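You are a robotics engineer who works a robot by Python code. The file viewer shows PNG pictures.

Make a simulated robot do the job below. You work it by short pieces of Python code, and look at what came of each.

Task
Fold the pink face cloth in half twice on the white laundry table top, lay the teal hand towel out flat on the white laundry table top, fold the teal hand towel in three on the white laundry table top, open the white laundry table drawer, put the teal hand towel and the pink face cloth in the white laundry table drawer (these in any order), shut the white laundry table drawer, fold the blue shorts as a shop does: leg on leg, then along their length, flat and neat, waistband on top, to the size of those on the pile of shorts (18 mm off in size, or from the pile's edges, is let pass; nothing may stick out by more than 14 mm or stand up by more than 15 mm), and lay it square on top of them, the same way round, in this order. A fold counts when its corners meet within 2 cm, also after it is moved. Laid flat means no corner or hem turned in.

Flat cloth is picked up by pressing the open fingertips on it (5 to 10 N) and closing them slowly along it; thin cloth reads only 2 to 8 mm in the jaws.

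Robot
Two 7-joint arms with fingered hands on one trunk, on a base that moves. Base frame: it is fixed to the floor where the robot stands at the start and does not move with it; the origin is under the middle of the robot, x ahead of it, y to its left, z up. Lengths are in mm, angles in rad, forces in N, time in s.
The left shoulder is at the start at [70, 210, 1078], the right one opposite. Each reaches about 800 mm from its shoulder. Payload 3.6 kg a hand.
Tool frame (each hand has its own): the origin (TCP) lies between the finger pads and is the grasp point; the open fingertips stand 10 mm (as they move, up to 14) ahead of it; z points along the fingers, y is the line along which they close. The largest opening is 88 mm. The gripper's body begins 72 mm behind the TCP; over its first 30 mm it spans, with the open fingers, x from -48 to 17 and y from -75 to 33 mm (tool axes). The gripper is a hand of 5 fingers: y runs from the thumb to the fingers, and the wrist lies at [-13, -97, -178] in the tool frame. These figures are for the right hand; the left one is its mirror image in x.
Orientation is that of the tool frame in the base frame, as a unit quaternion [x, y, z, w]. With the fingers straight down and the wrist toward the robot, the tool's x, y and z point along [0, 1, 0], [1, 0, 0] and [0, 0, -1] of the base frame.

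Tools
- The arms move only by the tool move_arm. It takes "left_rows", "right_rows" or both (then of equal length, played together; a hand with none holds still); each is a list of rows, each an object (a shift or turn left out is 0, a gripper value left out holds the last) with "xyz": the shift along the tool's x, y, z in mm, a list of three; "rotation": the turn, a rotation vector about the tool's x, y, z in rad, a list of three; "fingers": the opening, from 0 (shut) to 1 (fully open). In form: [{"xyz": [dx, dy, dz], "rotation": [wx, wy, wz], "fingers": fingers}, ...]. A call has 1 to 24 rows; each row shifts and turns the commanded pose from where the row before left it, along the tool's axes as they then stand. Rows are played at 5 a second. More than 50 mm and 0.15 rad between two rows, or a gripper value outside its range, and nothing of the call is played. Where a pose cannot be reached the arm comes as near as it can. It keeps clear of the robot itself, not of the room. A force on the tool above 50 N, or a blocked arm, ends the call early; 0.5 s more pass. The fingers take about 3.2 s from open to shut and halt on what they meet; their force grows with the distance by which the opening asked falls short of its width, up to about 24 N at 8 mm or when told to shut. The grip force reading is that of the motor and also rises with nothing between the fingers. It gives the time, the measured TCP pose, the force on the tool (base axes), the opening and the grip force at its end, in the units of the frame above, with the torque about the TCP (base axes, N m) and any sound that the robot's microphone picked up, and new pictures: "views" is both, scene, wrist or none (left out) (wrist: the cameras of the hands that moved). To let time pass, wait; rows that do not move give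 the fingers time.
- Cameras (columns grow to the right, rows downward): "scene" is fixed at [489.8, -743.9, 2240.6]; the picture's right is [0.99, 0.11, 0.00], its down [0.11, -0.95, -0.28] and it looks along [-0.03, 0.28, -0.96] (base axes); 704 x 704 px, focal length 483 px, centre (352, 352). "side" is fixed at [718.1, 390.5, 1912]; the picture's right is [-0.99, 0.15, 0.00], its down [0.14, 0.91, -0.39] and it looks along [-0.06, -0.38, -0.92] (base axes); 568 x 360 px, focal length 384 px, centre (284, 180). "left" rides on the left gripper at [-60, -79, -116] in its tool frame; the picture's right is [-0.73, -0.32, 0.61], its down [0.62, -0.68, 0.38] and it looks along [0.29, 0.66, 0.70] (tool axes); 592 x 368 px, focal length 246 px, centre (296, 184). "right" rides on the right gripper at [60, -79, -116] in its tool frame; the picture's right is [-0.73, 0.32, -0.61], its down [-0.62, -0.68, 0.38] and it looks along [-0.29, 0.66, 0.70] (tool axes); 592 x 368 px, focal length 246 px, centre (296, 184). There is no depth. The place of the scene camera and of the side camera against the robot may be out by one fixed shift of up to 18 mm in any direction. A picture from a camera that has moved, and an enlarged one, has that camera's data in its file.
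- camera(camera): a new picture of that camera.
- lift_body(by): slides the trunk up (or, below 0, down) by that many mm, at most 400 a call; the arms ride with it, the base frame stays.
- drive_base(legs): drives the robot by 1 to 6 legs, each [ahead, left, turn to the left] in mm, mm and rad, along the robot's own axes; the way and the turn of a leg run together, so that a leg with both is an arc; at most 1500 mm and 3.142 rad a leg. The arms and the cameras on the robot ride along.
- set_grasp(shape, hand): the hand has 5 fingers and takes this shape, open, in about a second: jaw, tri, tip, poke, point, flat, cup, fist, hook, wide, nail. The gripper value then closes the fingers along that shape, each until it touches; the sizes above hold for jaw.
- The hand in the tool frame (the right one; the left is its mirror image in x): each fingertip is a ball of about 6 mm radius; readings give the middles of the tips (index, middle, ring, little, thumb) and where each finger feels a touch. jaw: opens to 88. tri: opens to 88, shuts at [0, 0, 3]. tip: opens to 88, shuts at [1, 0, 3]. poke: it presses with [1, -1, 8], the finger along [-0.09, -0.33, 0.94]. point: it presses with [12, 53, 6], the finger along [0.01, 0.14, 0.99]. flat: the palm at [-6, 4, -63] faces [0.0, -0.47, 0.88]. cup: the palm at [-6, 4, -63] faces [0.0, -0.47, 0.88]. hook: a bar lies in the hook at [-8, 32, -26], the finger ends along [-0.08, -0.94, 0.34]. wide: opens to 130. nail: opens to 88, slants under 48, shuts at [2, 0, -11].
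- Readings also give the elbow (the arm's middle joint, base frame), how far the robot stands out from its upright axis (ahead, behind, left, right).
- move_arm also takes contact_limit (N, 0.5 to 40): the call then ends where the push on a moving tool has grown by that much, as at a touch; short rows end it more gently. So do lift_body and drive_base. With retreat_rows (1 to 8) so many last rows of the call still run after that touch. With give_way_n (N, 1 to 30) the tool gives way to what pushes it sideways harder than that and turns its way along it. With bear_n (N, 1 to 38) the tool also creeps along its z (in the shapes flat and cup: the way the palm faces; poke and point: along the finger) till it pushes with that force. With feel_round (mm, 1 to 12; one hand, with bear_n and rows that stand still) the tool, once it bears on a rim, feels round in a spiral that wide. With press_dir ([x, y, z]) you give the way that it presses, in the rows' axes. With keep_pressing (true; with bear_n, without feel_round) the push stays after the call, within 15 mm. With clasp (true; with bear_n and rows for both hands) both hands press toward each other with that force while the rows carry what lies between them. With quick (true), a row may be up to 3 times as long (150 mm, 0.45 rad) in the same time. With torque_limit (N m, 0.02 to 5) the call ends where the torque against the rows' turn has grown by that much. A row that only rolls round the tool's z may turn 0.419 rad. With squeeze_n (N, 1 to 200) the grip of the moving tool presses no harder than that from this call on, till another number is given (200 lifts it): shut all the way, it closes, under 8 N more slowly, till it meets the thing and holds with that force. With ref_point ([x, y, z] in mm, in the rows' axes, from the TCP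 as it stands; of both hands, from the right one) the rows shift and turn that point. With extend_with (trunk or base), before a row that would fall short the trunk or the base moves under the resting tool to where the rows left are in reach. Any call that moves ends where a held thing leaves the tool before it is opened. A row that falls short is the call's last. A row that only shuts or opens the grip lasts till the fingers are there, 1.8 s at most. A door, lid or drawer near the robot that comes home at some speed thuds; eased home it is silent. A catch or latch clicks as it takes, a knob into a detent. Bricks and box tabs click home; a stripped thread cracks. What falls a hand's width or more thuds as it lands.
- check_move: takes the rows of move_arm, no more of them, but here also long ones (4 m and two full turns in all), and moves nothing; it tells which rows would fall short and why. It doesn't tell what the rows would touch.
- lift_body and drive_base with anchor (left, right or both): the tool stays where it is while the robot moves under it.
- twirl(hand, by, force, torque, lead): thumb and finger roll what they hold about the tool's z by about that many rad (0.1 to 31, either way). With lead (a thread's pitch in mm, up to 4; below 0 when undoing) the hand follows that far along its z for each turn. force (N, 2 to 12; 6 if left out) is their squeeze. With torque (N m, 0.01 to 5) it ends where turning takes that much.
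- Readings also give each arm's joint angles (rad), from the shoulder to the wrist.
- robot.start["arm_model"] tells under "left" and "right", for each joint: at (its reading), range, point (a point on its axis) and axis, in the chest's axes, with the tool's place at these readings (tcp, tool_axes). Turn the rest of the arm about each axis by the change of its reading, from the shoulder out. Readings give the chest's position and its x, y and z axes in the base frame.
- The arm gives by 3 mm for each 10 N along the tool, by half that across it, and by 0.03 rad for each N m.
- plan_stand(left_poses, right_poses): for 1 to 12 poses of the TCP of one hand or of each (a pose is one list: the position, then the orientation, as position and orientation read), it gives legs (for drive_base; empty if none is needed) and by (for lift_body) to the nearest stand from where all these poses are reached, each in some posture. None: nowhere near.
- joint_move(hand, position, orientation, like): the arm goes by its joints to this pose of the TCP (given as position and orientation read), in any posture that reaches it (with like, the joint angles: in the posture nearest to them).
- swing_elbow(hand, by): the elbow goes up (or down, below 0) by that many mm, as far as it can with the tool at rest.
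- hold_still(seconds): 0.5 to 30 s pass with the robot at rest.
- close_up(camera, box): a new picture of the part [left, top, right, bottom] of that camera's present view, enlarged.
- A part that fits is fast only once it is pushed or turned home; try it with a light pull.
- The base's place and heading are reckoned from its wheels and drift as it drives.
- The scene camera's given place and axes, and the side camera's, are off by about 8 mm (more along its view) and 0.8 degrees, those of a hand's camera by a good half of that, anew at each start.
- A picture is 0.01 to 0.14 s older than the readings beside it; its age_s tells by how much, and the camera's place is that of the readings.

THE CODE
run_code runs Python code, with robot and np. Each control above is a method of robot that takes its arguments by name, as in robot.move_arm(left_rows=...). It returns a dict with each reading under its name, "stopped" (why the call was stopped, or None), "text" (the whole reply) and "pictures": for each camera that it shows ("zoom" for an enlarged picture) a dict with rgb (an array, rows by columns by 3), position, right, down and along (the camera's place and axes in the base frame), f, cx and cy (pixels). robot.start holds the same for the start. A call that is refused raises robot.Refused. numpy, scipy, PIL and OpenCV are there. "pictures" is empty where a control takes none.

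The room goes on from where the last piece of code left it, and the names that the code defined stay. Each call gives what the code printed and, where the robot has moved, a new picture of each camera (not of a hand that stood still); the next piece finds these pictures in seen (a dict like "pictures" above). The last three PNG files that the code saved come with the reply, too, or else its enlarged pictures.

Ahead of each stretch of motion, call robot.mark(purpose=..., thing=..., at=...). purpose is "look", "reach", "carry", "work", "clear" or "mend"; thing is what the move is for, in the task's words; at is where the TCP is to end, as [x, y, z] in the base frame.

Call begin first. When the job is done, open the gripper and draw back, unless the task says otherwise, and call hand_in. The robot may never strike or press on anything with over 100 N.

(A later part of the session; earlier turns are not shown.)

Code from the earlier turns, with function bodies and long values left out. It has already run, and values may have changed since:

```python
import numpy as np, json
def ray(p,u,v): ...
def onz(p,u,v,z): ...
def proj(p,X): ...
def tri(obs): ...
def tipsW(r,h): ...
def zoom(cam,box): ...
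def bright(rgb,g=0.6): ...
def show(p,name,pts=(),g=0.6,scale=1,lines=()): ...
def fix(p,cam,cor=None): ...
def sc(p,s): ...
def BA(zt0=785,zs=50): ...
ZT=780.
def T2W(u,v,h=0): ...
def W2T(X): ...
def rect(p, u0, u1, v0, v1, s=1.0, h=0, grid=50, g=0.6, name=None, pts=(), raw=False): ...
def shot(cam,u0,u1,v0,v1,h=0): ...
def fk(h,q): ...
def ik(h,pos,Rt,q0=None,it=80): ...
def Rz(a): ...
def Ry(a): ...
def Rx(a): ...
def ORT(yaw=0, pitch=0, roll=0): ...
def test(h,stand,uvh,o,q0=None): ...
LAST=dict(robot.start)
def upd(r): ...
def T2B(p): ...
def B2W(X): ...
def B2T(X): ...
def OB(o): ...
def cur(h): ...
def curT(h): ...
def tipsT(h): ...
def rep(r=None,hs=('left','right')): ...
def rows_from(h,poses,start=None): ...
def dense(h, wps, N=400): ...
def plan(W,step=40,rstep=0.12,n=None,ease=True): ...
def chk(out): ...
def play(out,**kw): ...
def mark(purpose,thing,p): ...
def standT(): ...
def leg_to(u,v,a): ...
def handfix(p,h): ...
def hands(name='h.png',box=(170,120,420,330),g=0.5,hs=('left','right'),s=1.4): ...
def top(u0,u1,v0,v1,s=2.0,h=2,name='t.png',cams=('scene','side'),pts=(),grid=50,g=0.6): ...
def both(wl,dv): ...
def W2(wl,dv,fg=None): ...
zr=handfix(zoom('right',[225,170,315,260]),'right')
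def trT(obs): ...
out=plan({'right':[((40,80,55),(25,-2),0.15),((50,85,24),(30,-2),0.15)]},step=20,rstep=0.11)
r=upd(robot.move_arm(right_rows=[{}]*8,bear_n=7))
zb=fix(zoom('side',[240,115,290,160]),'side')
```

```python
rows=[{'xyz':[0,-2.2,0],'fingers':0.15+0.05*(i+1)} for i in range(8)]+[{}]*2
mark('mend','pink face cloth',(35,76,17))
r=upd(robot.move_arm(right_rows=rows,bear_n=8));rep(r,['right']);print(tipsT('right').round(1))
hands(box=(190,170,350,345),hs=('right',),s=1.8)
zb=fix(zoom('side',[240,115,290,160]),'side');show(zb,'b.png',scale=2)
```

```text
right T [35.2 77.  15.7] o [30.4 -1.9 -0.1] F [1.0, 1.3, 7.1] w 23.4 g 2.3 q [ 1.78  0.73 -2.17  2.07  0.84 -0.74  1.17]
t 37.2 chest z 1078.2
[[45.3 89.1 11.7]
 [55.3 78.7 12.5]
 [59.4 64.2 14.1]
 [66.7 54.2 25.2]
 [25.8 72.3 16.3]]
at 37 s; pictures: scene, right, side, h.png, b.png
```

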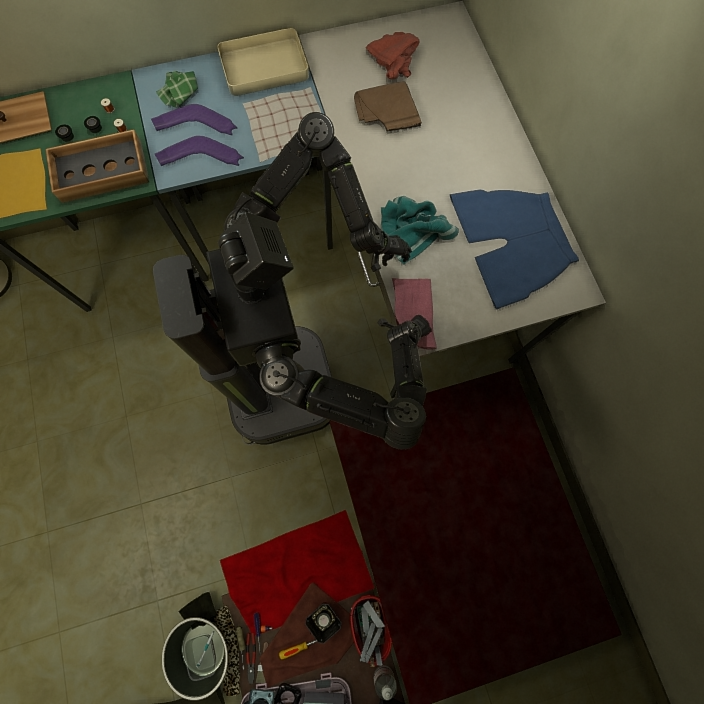

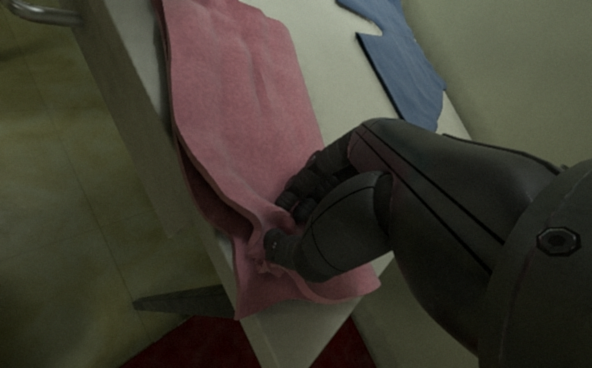

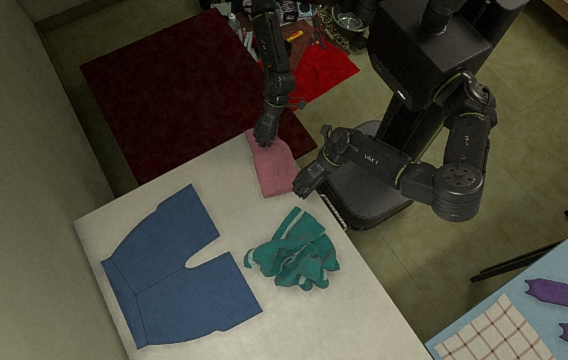

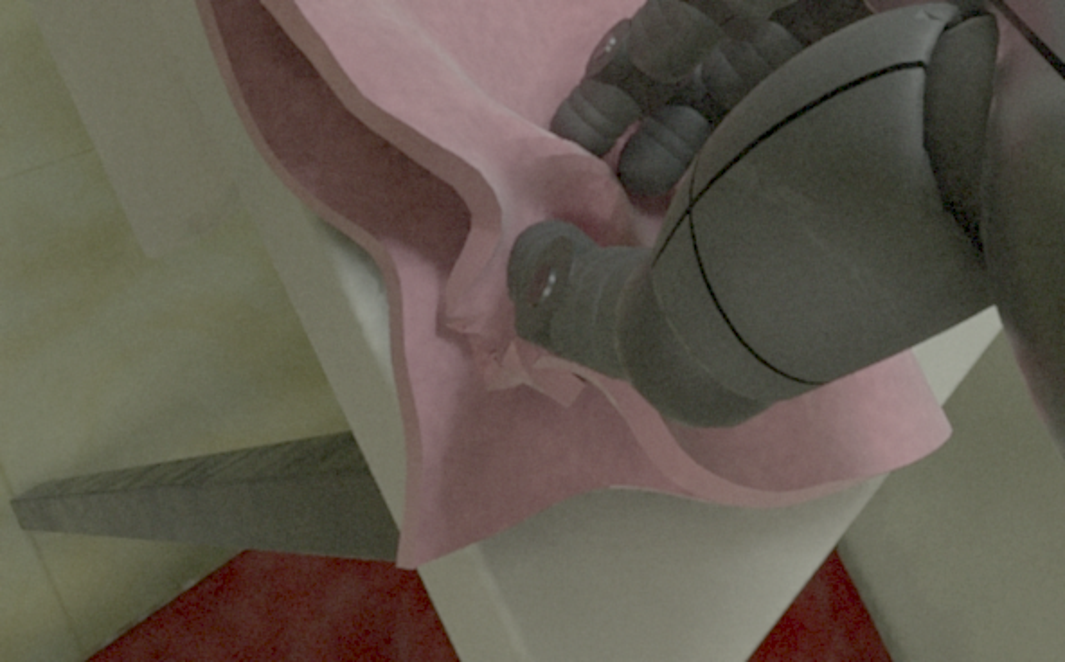

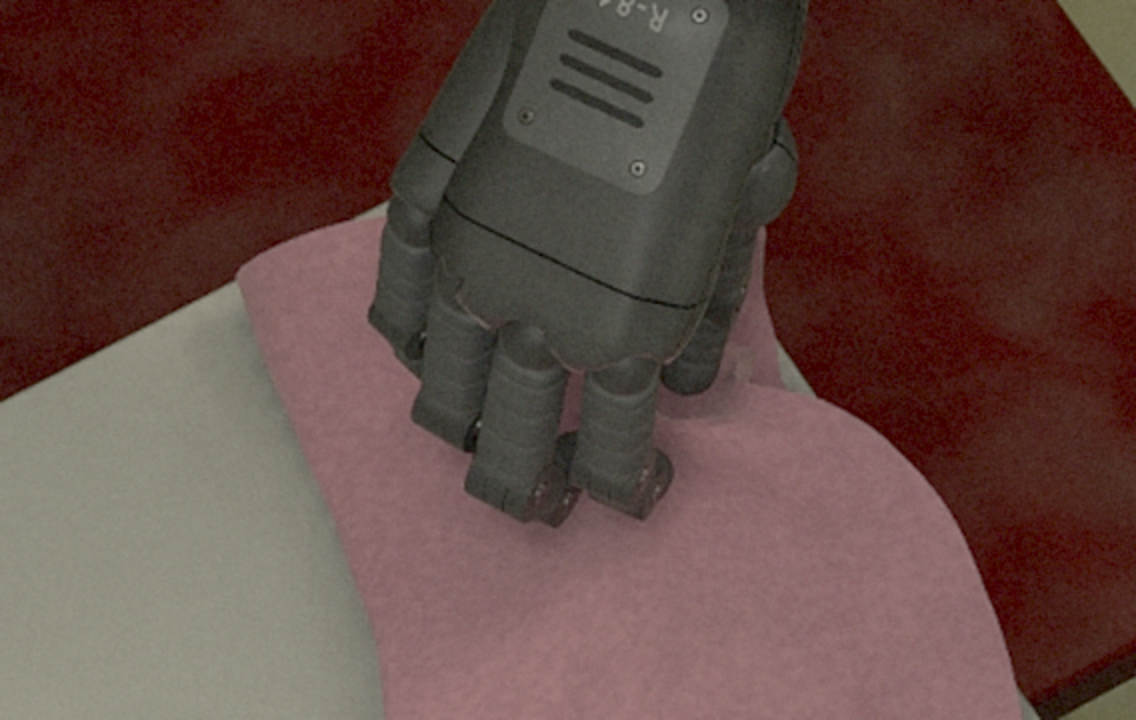

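```python
top(-40,200,-30,330,name='t.png',s=2.4)
print(r['text'])
rect(handfix(robot.camera(camera='left')['pictures']['left'],'left'),-40,200,-30,330,s=3,h=6,name='a.png')
```

```text
time: 37.2
left_position: [592.6, -28.6, 870.1]
left_orientation: [0.553, 0.833, 0.008, 0.005]
left_force: [0.2, -0.1, 0.3]
left_mean force: [0.4, -0.36, 0.25]
left_ft_torque: [0.02, 0.08, 0.02]
left_gripper_width: 46.8
left_grasp_force: 0.1
left_shape: jaw
left_fingertips: [[-4.9, 29.7, 3.6], [9.5, 29.1, 2.4], [23.0, 30.5, 0.6], [36.1, 32.1, -10.0], [-0.4, -30.9, 3.0]]
left_joint angles: [2.005, 0.672, -2.169, 2.211, 0.929, -1.141, 1.761]
left_elbow: [333.0, 155.0, 1171.0]
right_position: [671.5, -227.3, 795.7]
right_orientation: [0.316, 0.948, -0.016, -0.004]
right_force: [1.0, 1.3, 7.1]
right_mean force: [0.14, 0.45, 6.91]
right_ft_torque: [0.09, -0.06, 0.01]
right_gripper_width: 23.4
right_grasp_force: 2.3
right_shape: jaw
right_fingertips: [[5.3, 14.9, 3.5], [-8.7, 18.2, 2.6], [-23.3, 14.4, 1.2], [-35.6, 15.3, -9.9], [0.7, -10.5, -0.3]]
right_joint angles: [1.782, 0.733, -2.171, 2.072, 0.845, -0.735, 1.173]
right_elbow: [627.0, -568.0, 1113.0]
right joints allow a turn about the tool's z of: [2.443, -0.349]
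trunk travel left (down, up): [-614.0, 326.0]
robot x, y, heading: [188.3, -313.8, 0.385]
stands out: [540.0, 270.0, 460.0, 470.0]
chest position: [191.8, -313.6, 1078.2]
chest axes: [[0.9282, 0.3722, -0.0023], [-0.3722, 0.9282, -0.0003], [0.0021, 0.0011, 1.0]]
stops so far: 1
at 37 s; pictures: t.png, a.png
```

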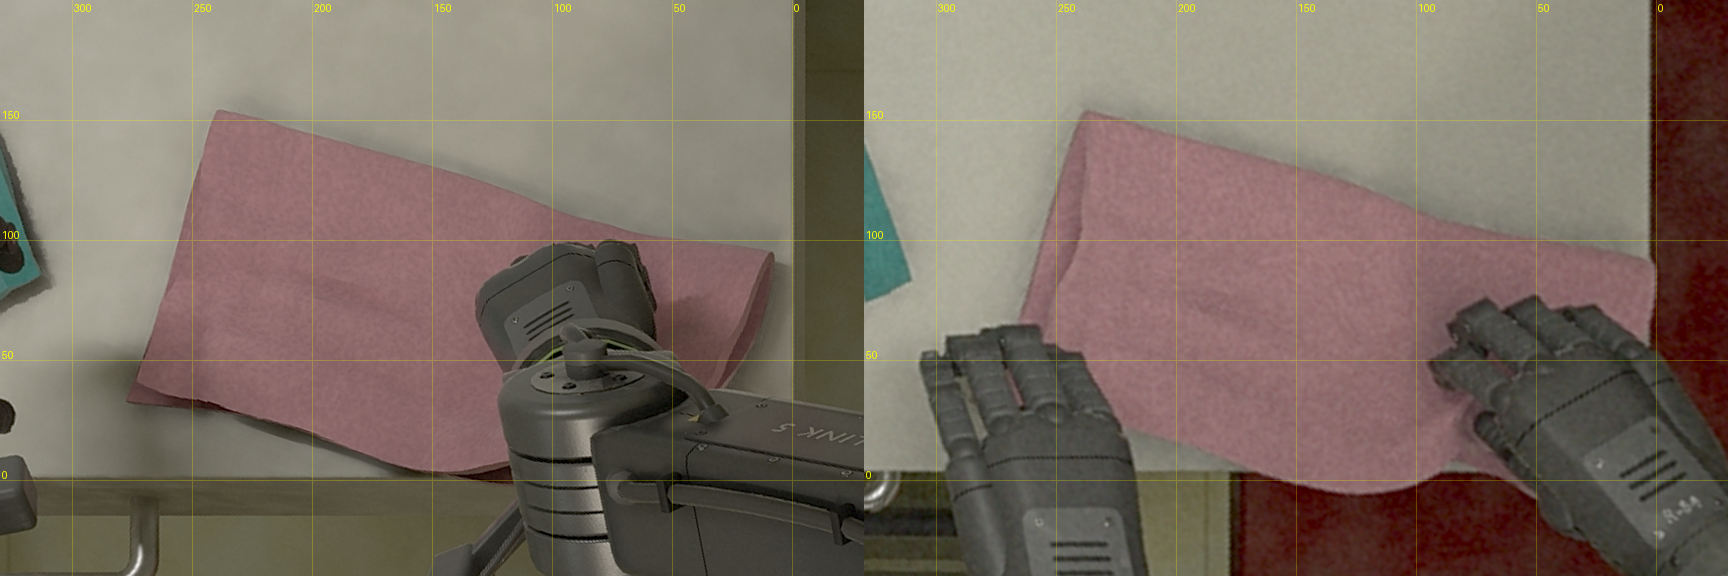

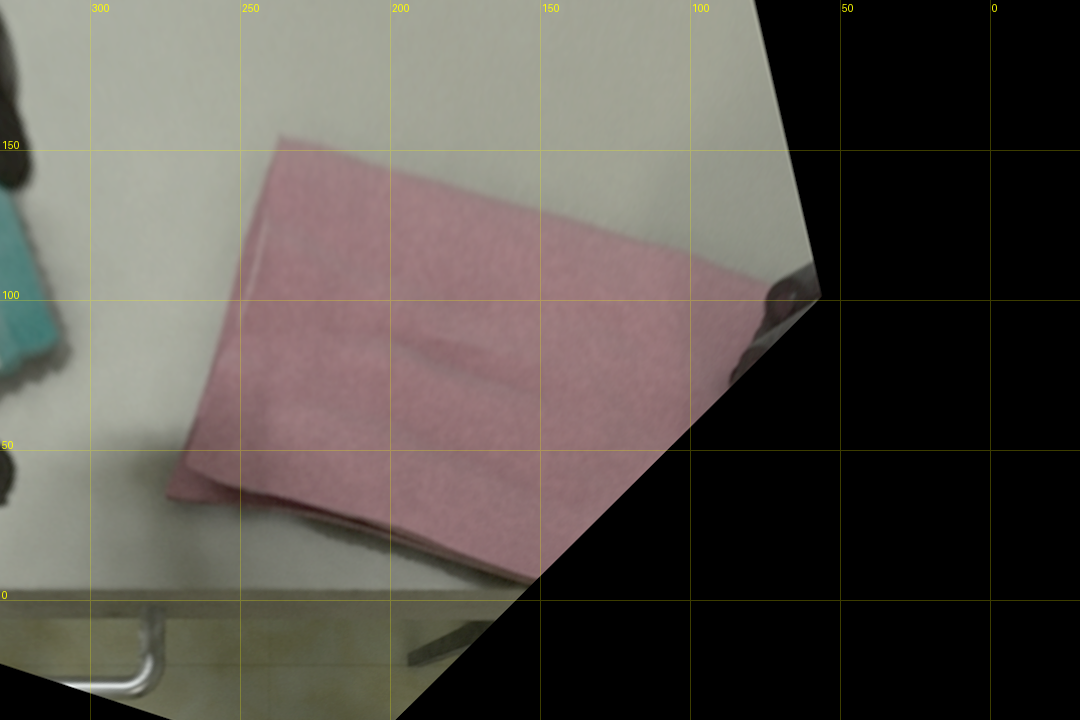

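```python
out=plan({'right':[((35,76,45),(30,5),0.55),((10,50,75),(30,15),0.3),((0,35,85),(30,20),0)],'left':[((65,230,80),(-35,8),0.2),((88,140,50),(-70,15),0),((92,125,24),(-75,15),0)]},step=25,rstep=0.12);c_=chk(out)
mark('mend','pink face cloth',(92,125,17))
r=play(out);rep(r)
r=upd(robot.move_arm(left_rows=[{}]*8,bear_n=5));rep(r,['left']);print(tipsT('left').round(1))
top(-40,200,-30,330,name='t.png',s=2.4)
```

```text
15 rows: every row is in reach
left fingertips at the last pose, as now bent (base frame): [[720.0, -189.0, 808.0], [731.0, -180.0, 809.0], [742.0, -172.0, 811.0], [751.0, -162.0, 822.0], [688.0, -139.0, 793.0]]
right fingertips at the last pose, as now bent (base frame): [[660.0, -265.0, 864.0], [673.0, -272.0, 865.0], [682.0, -284.0, 866.0], [690.0, -294.0, 877.0], [648.0, -288.0, 858.0]]
left T [ 92.7 124.7  23.8] o [-74.8  15.   -0.2] F [0.9, 0.2, 1.3] w 0.0 g 3.4 q [ 1.86  0.22 -2.46  1.53  0.77  0.24  1.05]
right T [ 0.3 34.6 82. ] o [29.6 20.   0.1] F [0.6, -0.8, -0.4] w 0.0 g 3.2 q [ 1.7   1.19 -2.06  2.43  0.31 -0.72  1.32]
t 41.8 chest z 1078.9
left T [ 92.8 122.8  18.4] o [-74.8  15.   -0.2] F [0.8, 1.0, 1.4] w 0.0 g 23.8 q [ 1.84  0.22 -2.45  1.52  0.77  0.24  1.04]
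t 43.7 chest z 1078.9
[[ 87.9 122.8  15.2]
 [103.  122.8  16.2]
 [114.1 131.1  17.4]
 [127.1 134.6  28. ]
 [ 96.1 121.6  19.7]]
at 44 s; pictures: scene, right, left, side, t.png
```

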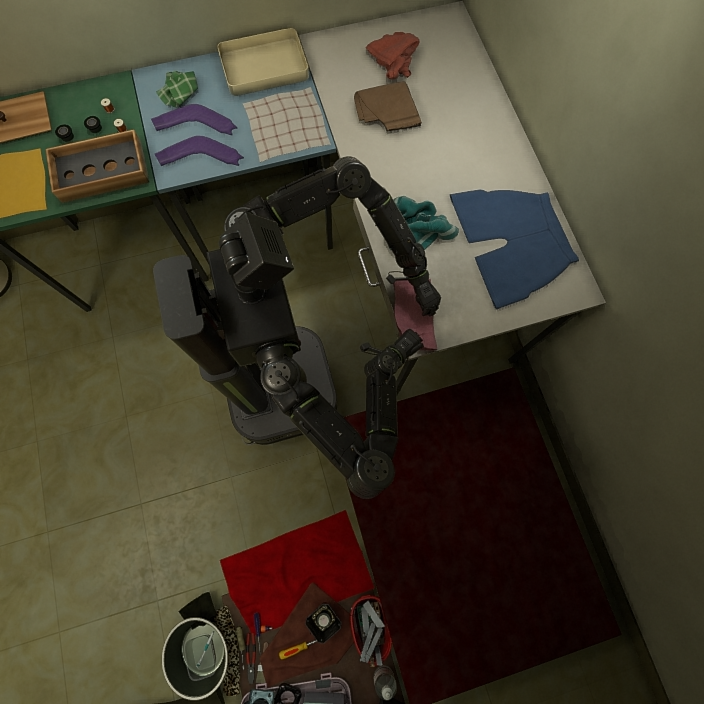

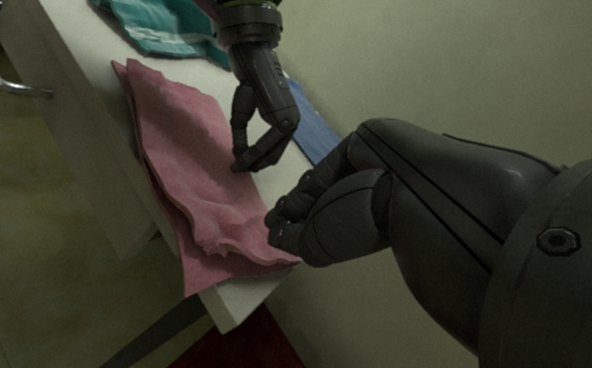

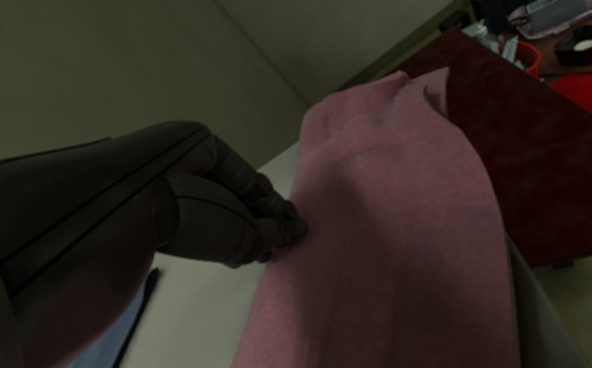

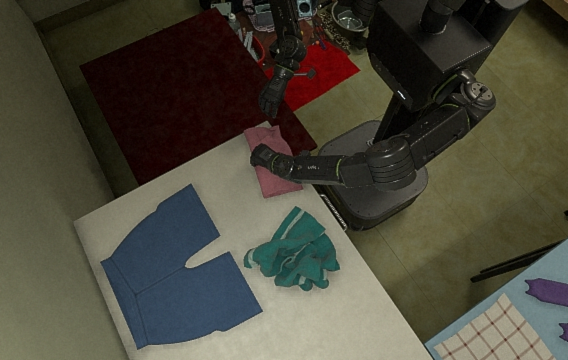

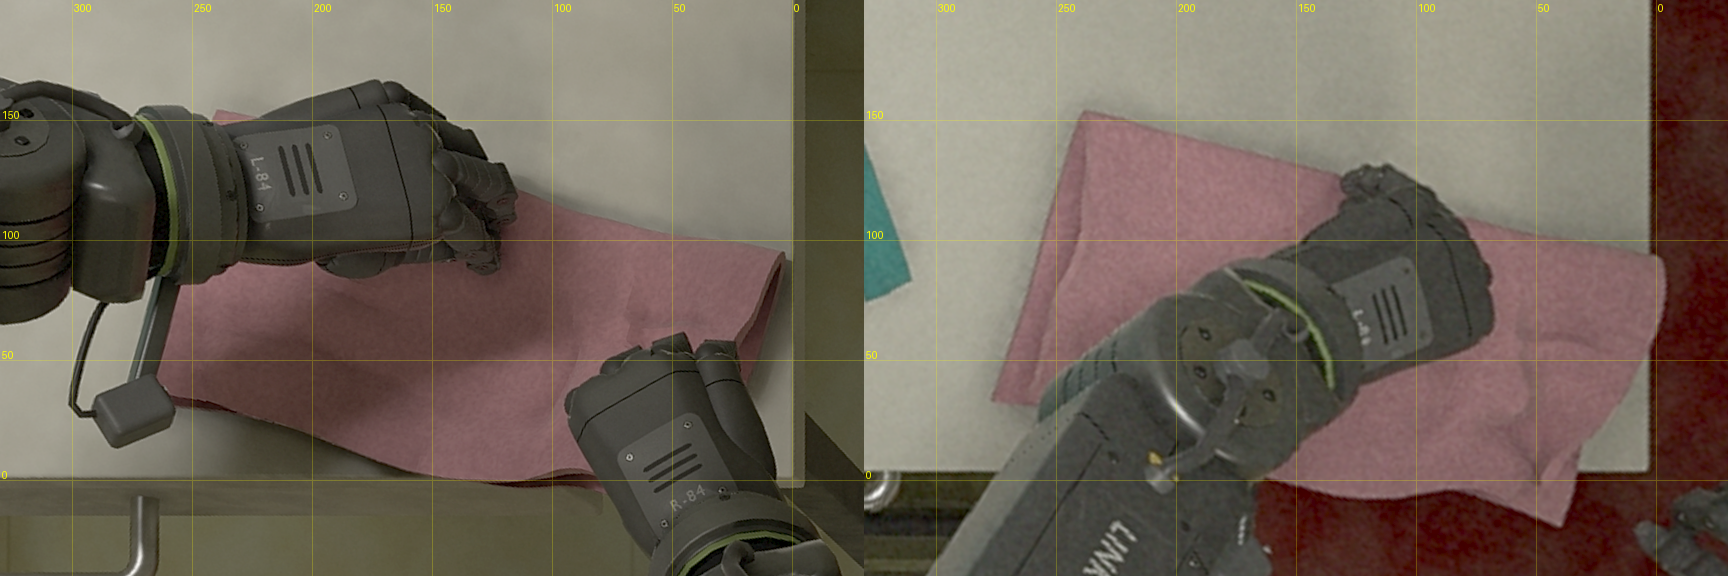

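```python
p,o=curT('left')
out=plan({'left':[((p[0]+88,p[1]+32,p[2]),(-60,15))]},step=12)
out['left_rows']=[{}]*5+out['left_rows']
mark('mend','pink face cloth',(p[0]+88,p[1]+32,p[2]))
r=play(out,bear_n=5);rep(r,['left']);print(tipsT('left').round(1))
top(0,260,0,330,name='t.png',s=2.4)
hands(box=(130,90,290,220),hs=('right',),s=1.8)
```

```text
left T [181.  153.4  14.8] o [-60.3  15.   -0.2] F [-1.5, -0.4, 3.6] w 0.0 g 24.1 q [ 1.79  0.15 -2.53  1.24  0.83  0.26  1.2 ]
t 48.0 chest z 1078.9
[[176.5 152.7  12.9]
 [190.9 155.9  12.6]
 [199.6 166.7  13.8]
 [211.2 173.4  24.3]
 [184.5 153.   16.1]]
at 49 s; pictures: scene, left, side, t.png, h.png
```

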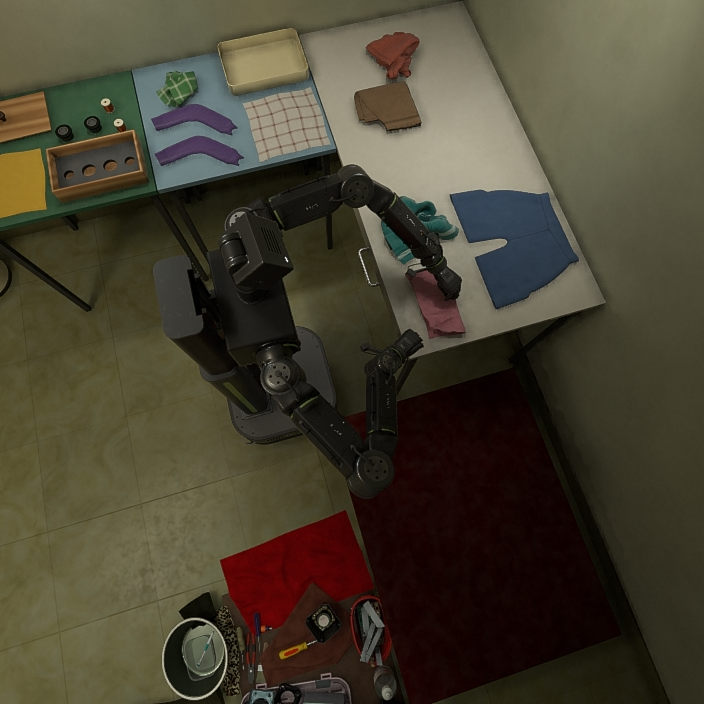

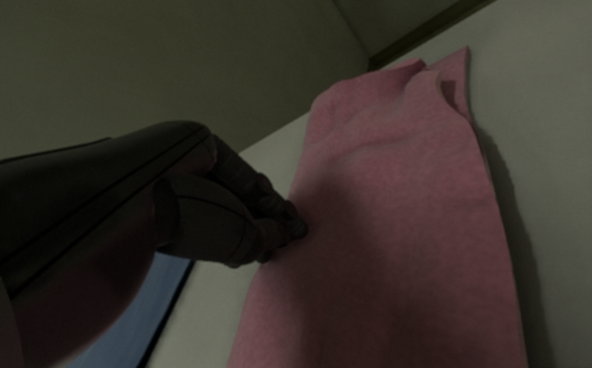

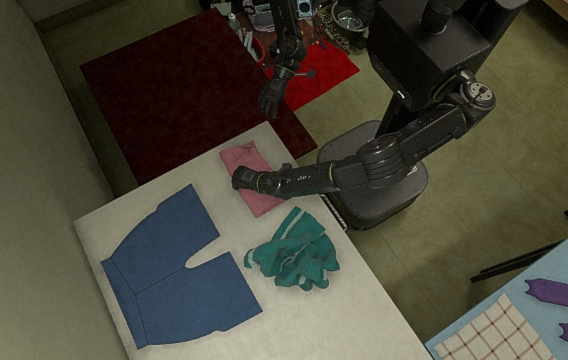

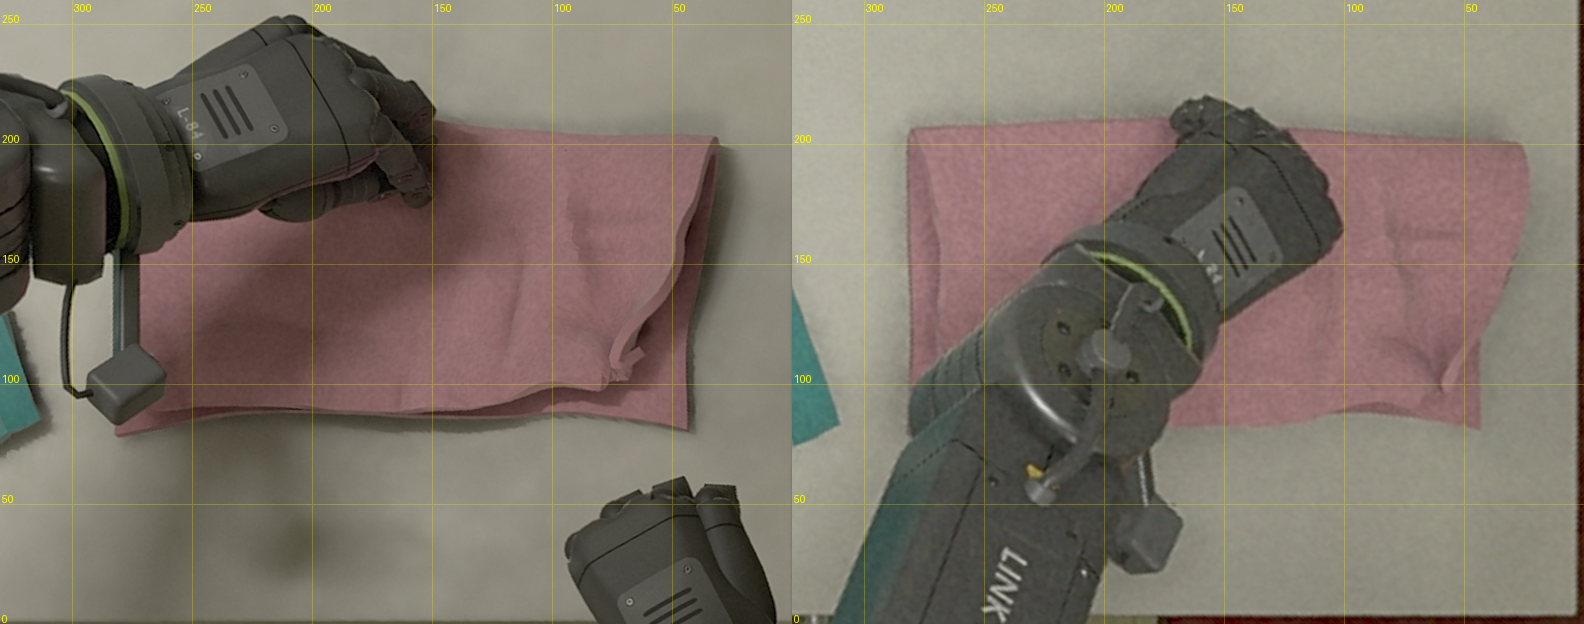

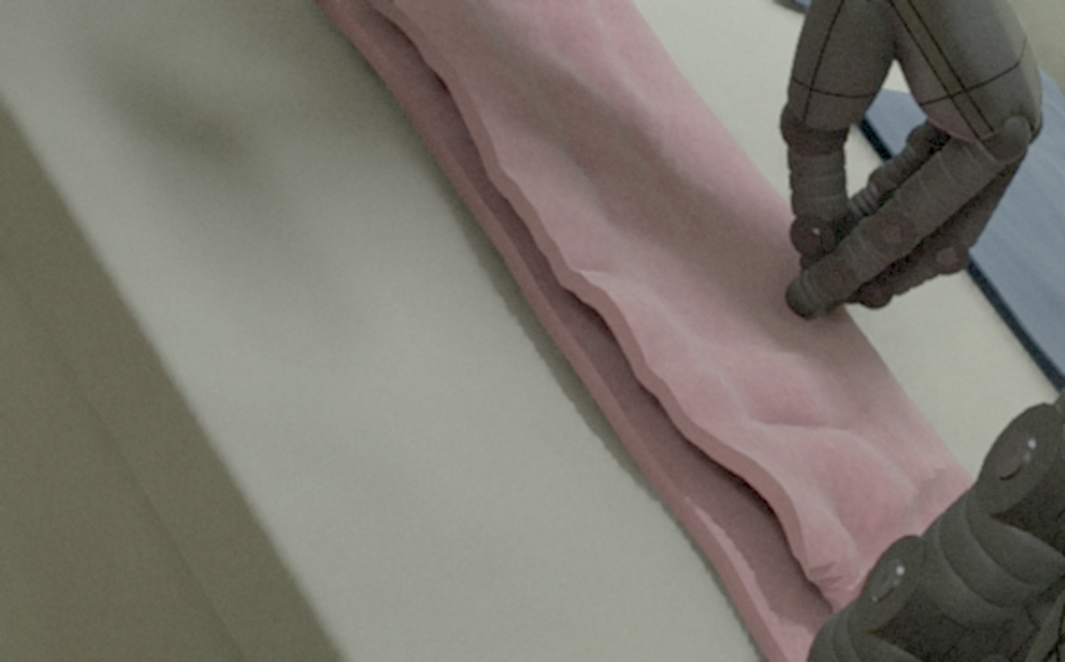

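```python
za=fix(zoom('scene',[422,318,450,346]),'scene');show(za,'a.png',scale=1.4)
zb=fix(zoom('side',[232,132,264,160]),'side');show(zb,'b.png',scale=2)
zl=handfix(zoom('left',[390,35,480,125]),'left');show(zl,'c.png',scale=2,g=0.45)
```

```text
at 52 s; pictures: a.png, b.png, c.png
```

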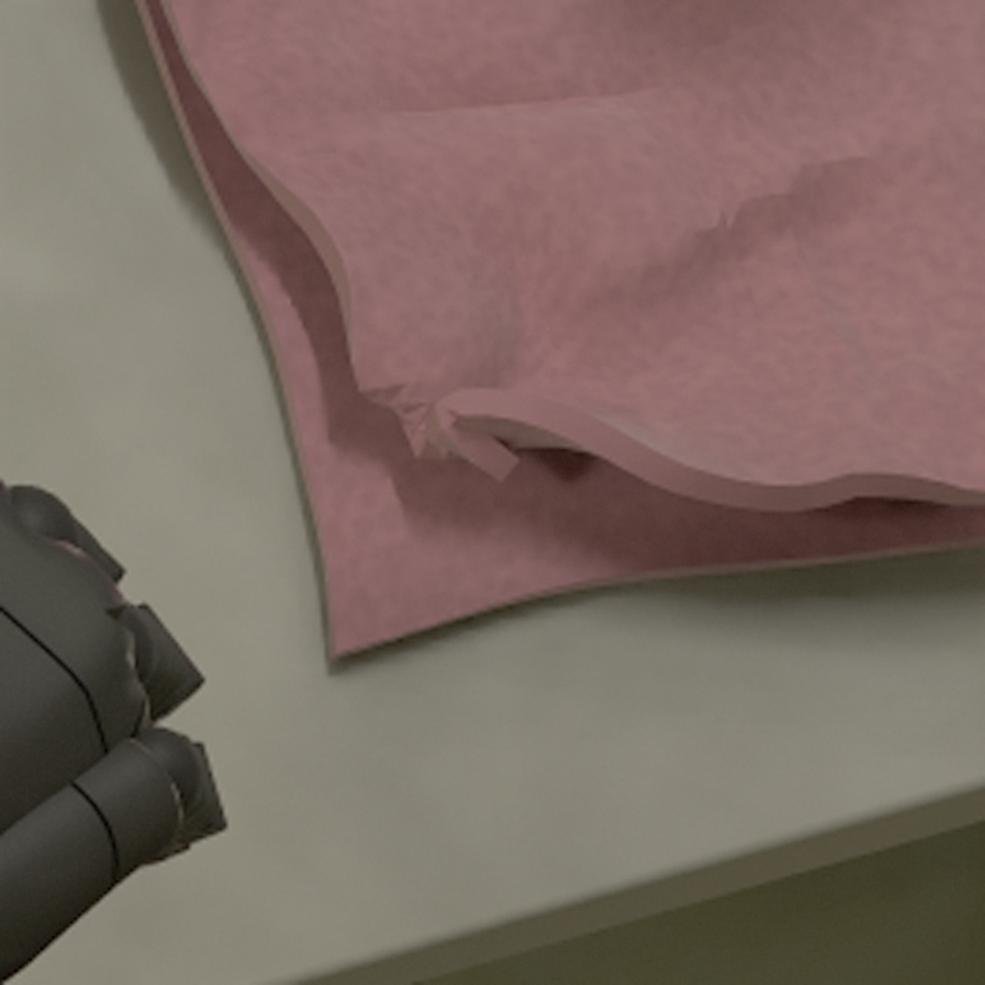

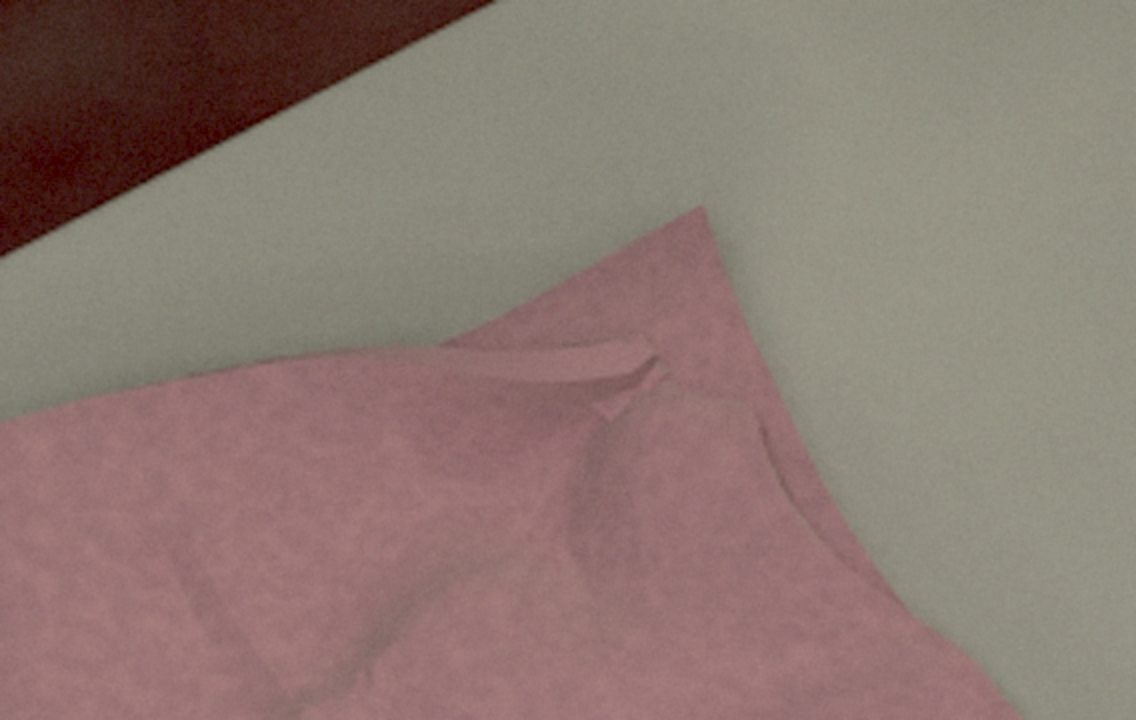

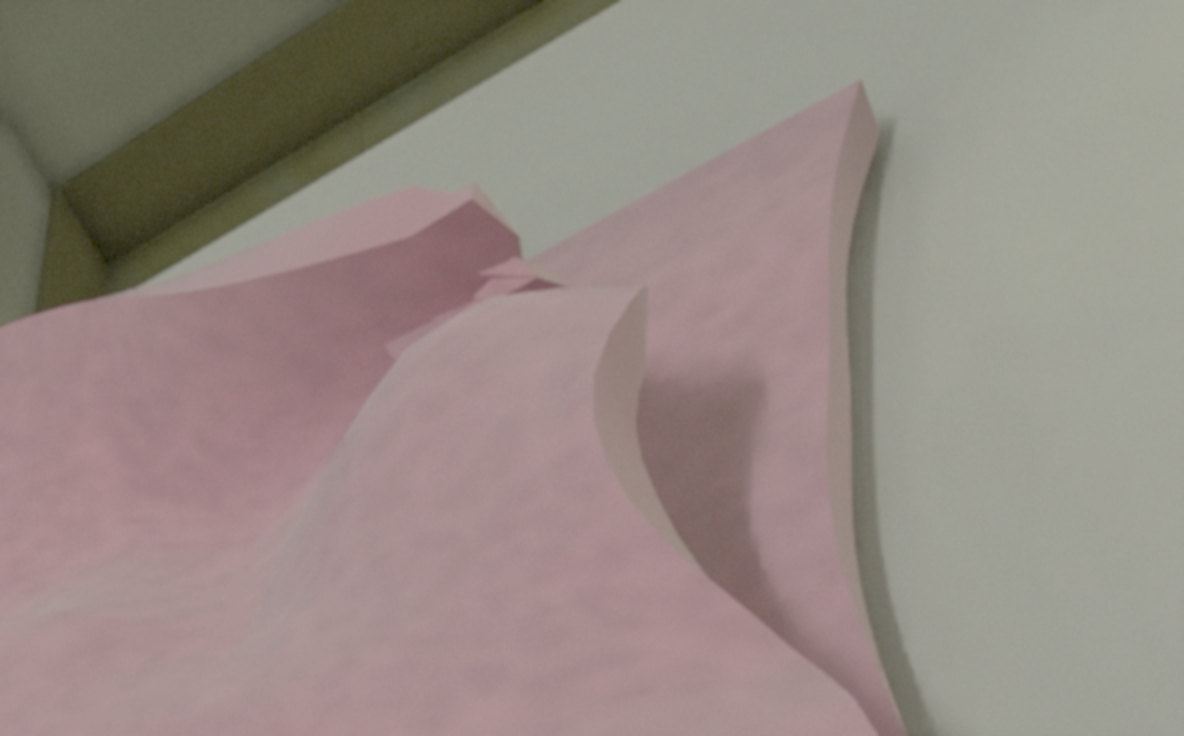

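```python
A_,B_,C_=sc(za,1.4),sc(zb,2),sc(zl,2)
print('poke',trT([(B_,600,410),(C_,392,350)]))
print('hook top',trT([(A_,455,400),(B_,645,345),(C_,470,190)]))
print('accordion',trT([(A_,362,390),(B_,755,405),(C_,645,288)]))
print('bottom corner',trT([(A_,333,658),(B_,703,207),(C_,862,82)]))
print('tip?',[W2T(onz(A_,508,465,ZT+h)).round(1) for h in(10,15,20)])
print(LAST['right_fingertips'])
```

```text
poke (array([110.3,  71.2,  19.9]), [0.7, 0.7])
hook top (array([102.6,  68.7,  25.8]), [0.4, 1.0, 0.8])
accordion (array([93.9, 77.2, 17.3]), [1.6, 2.4, 2.6])
bottom corner (array([81.6, 43.3,  3.8]), [1.8, 1.1, 2.5])
tip? [array([111.4,  61.4,  10. ]), array([109.9,  60. ,  15. ]), array([108.5,  58.7,  20. ])]
[[5.5, 0.6, 2.6], [-9.7, 1.3, 2.8], [-23.2, 2.4, 0.0], [-35.9, 3.3, -10.3], [-0.8, -5.6, 2.0]]
at 52 s; pictures: none, as the robot has not moved
```

```python
rep()
def tcp_for(tip_tool,uvh,o): return np.array(uvh,float)-ORT(*o)@np.array(tip_tool,float)
mark('mend','pink face cloth',(124,84,20))
r=upd(robot.move_arm(left_rows=[{}]*5,bear_n=15,keep_pressing=True));rep(r)
print(LAST['right_fingertips'])
it=LAST['right_fingertips'][0];o=(40,18,-15)
p1=tcp_for(it,(105,70,60),o);p2=tcp_for(it,(126,84,24),o)
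out=plan({'right':[(p1,o),(p2,o)]},step=25);c_=chk(out)
r=play(out);rep(r);print(tipsT('right').round(1))
hands(box=(215,160,365,290),hs=('right',),s=1.8)
zl=handfix(zoom('left',[350,25,480,135]),'left');show(zl,'c.png',scale=2,g=0.45)
```

```text
left T [181.  153.4  14.8] o [-60.3  15.   -0.2] F [-1.5, -0.4, 3.6] w 0.0 g 24.1 q [ 1.79  0.15 -2.53  1.24  0.83  0.26  1.2 ]
right T [ 0.  34.7 82. ] o [29.8 20.   0.1] F [0.5, -0.5, -0.5] w 0.0 g 3.2 q [ 1.7   1.19 -2.06  2.43  0.3  -0.72  1.32]
t 48.0 chest z 1078.9
left T [181.5 152.6  13. ] o [-60.3  15.2  -0.1] F [-1.9, 0.8, 13.9] w 0.0 g 24.4 q [ 1.78  0.15 -2.53  1.22  0.82  0.26  1.2 ]
right T [-0.6 34.9 82.3] o [29.8 20.   0.1] F [0.1, -0.3, -0.1] w 0.0 g 2.6 q [ 1.7   1.19 -2.06  2.43  0.31 -0.72  1.33]
t 53.4 chest z 1079.0
[[5.5, 0.6, 2.6], [-9.7, 1.3, 2.8], [-23.2, 2.4, 0.0], [-35.9, 3.3, -10.3], [-0.8, -5.6, 2.0]]
9 rows: every row is in reach
right fingertips at the last pose, as now bent (base frame): [[753.0, -185.0, 803.0], [765.0, -193.0, 807.0], [776.0, -200.0, 814.0], [784.0, -206.0, 827.0], [755.0, -195.0, 804.0]]
left T [181.8 152.4  12.9] o [-60.3  15.3   0. ] F [-3.0, -0.1, 13.9] w 0.0 g 24.1 q [ 1.78  0.15 -2.53  1.23  0.82  0.26  1.2 ]
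right T [128.   78.4  27.5] o [ 39.9  17.9 -15.2] F [0.7, -1.0, 0.3] w 0.0 g 2.8 q [ 1.61  0.73 -2.06  1.9   0.26 -0.65  1.25]
t 56.3 chest z 1077.9
[[126.4  83.1  23.9]
 [135.5  71.5  27.7]
 [142.7  61.5  34. ]
 [146.4  52.1  46.9]
 [125.2  74.4  24.1]]
at 56 s; pictures: scene, right, side, h.png, c.png
```

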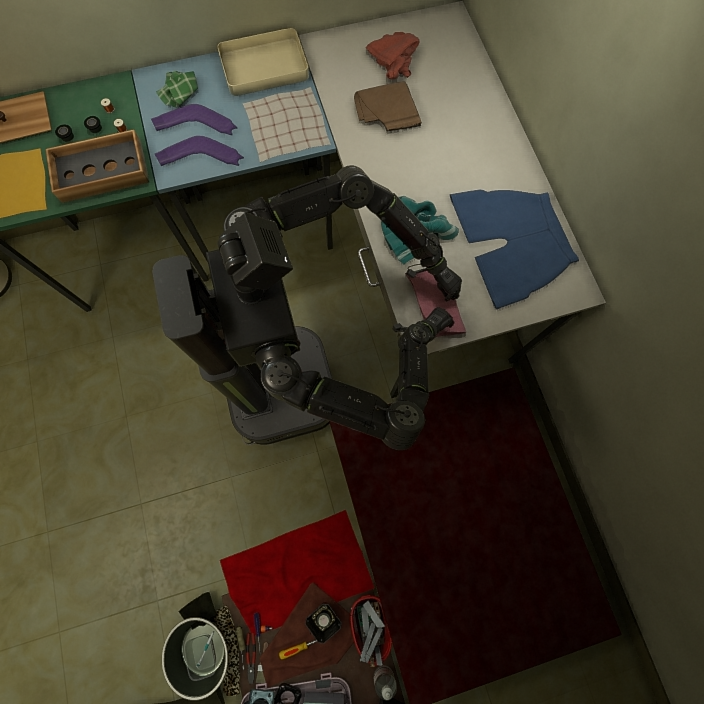

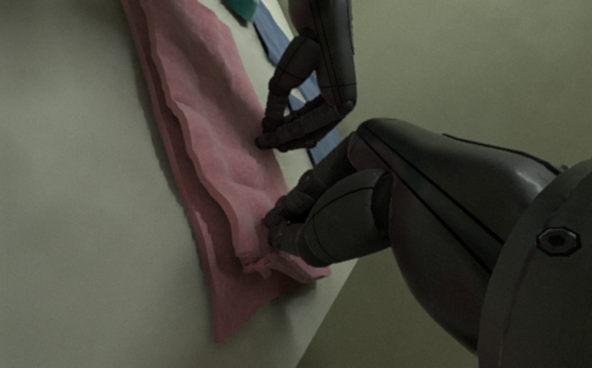

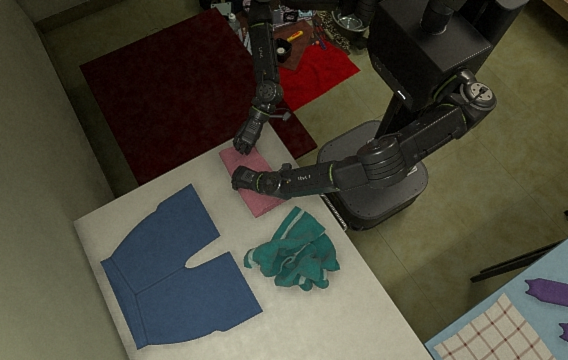

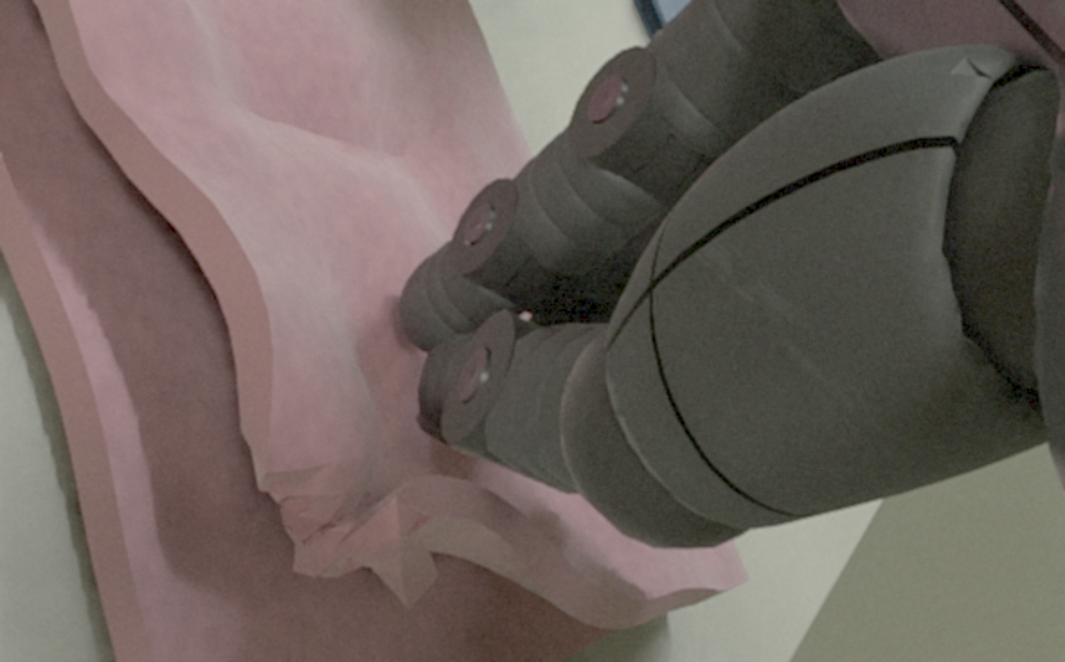

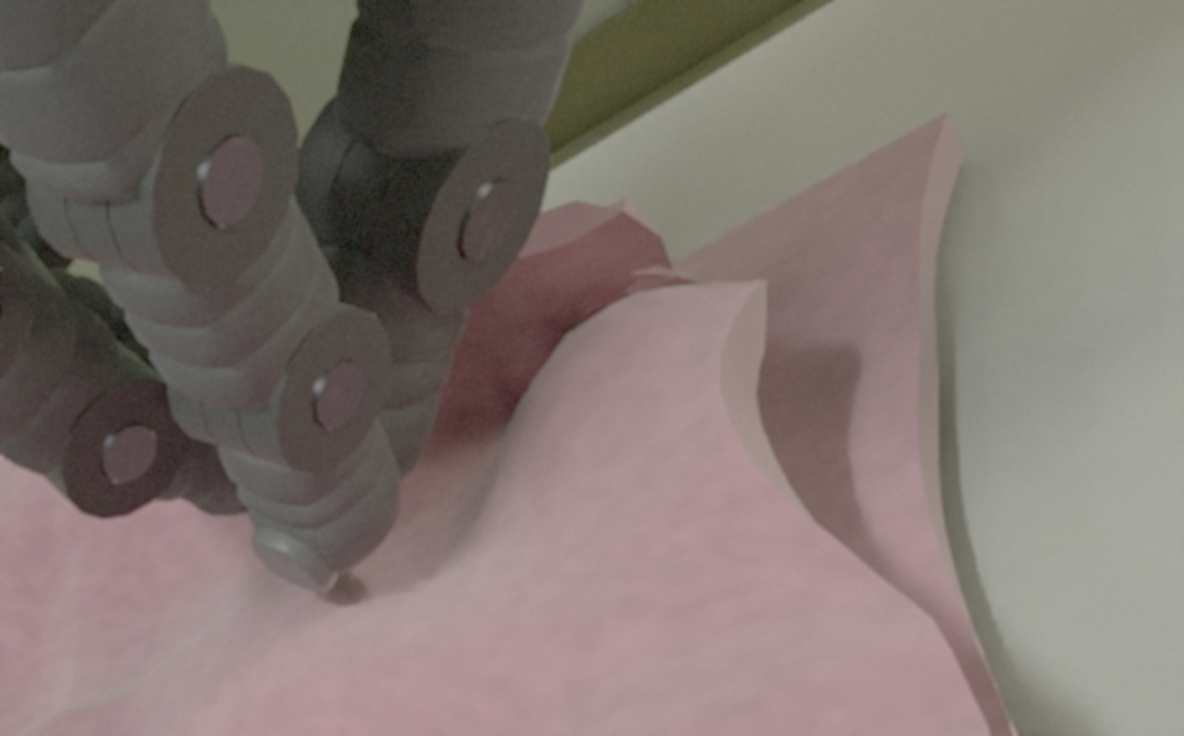

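```python
p,o=curT('right');o=tuple(o)
mark('mend','pink face cloth',(p[0]-45,p[1]-32,18))
out=plan({'right':[((p[0]-5,p[1]+7,19.5),o)]},n=2,ease=False);r=play(out)
p,o=curT('right');o=tuple(o)
out=plan({'right':[((p[0]-20,p[1]-18,p[2]),o)]},n=7,ease=False)
out['right_rows']=[{}]*4+out['right_rows']
r=play(out,bear_n=4);rep(r);print(tipsT('right').round(1))
hands(box=(215,160,365,290),hs=('right',),s=1.8)
zl=handfix(zoom('left',[370,15,500,125]),'left');show(zl,'c.png',scale=2,g=0.45)
```

```text
left T [181.6 152.4  12.8] o [-60.3  15.4  -0. ] F [-2.2, -1.2, 15.1] w 0.0 g 23.8 q [ 1.78  0.15 -2.52  1.22  0.82  0.26  1.2 ]
right T [107.8  70.1  14.2] o [ 40.   18.3 -15.2] F [3.3, 5.9, 7.5] w 0.0 g 24.3 q [ 1.55  0.79 -2.04  1.97  0.17 -0.68  1.27]
t 59.9 chest z 1078.0
[[106.4  74.5   9.9]
 [114.5  63.7  12.8]
 [118.5  51.1  18.6]
 [123.1  42.7  32.6]
 [112.9  74.1  18.3]]
at 60 s; pictures: scene, right, side, h.png, c.png
```

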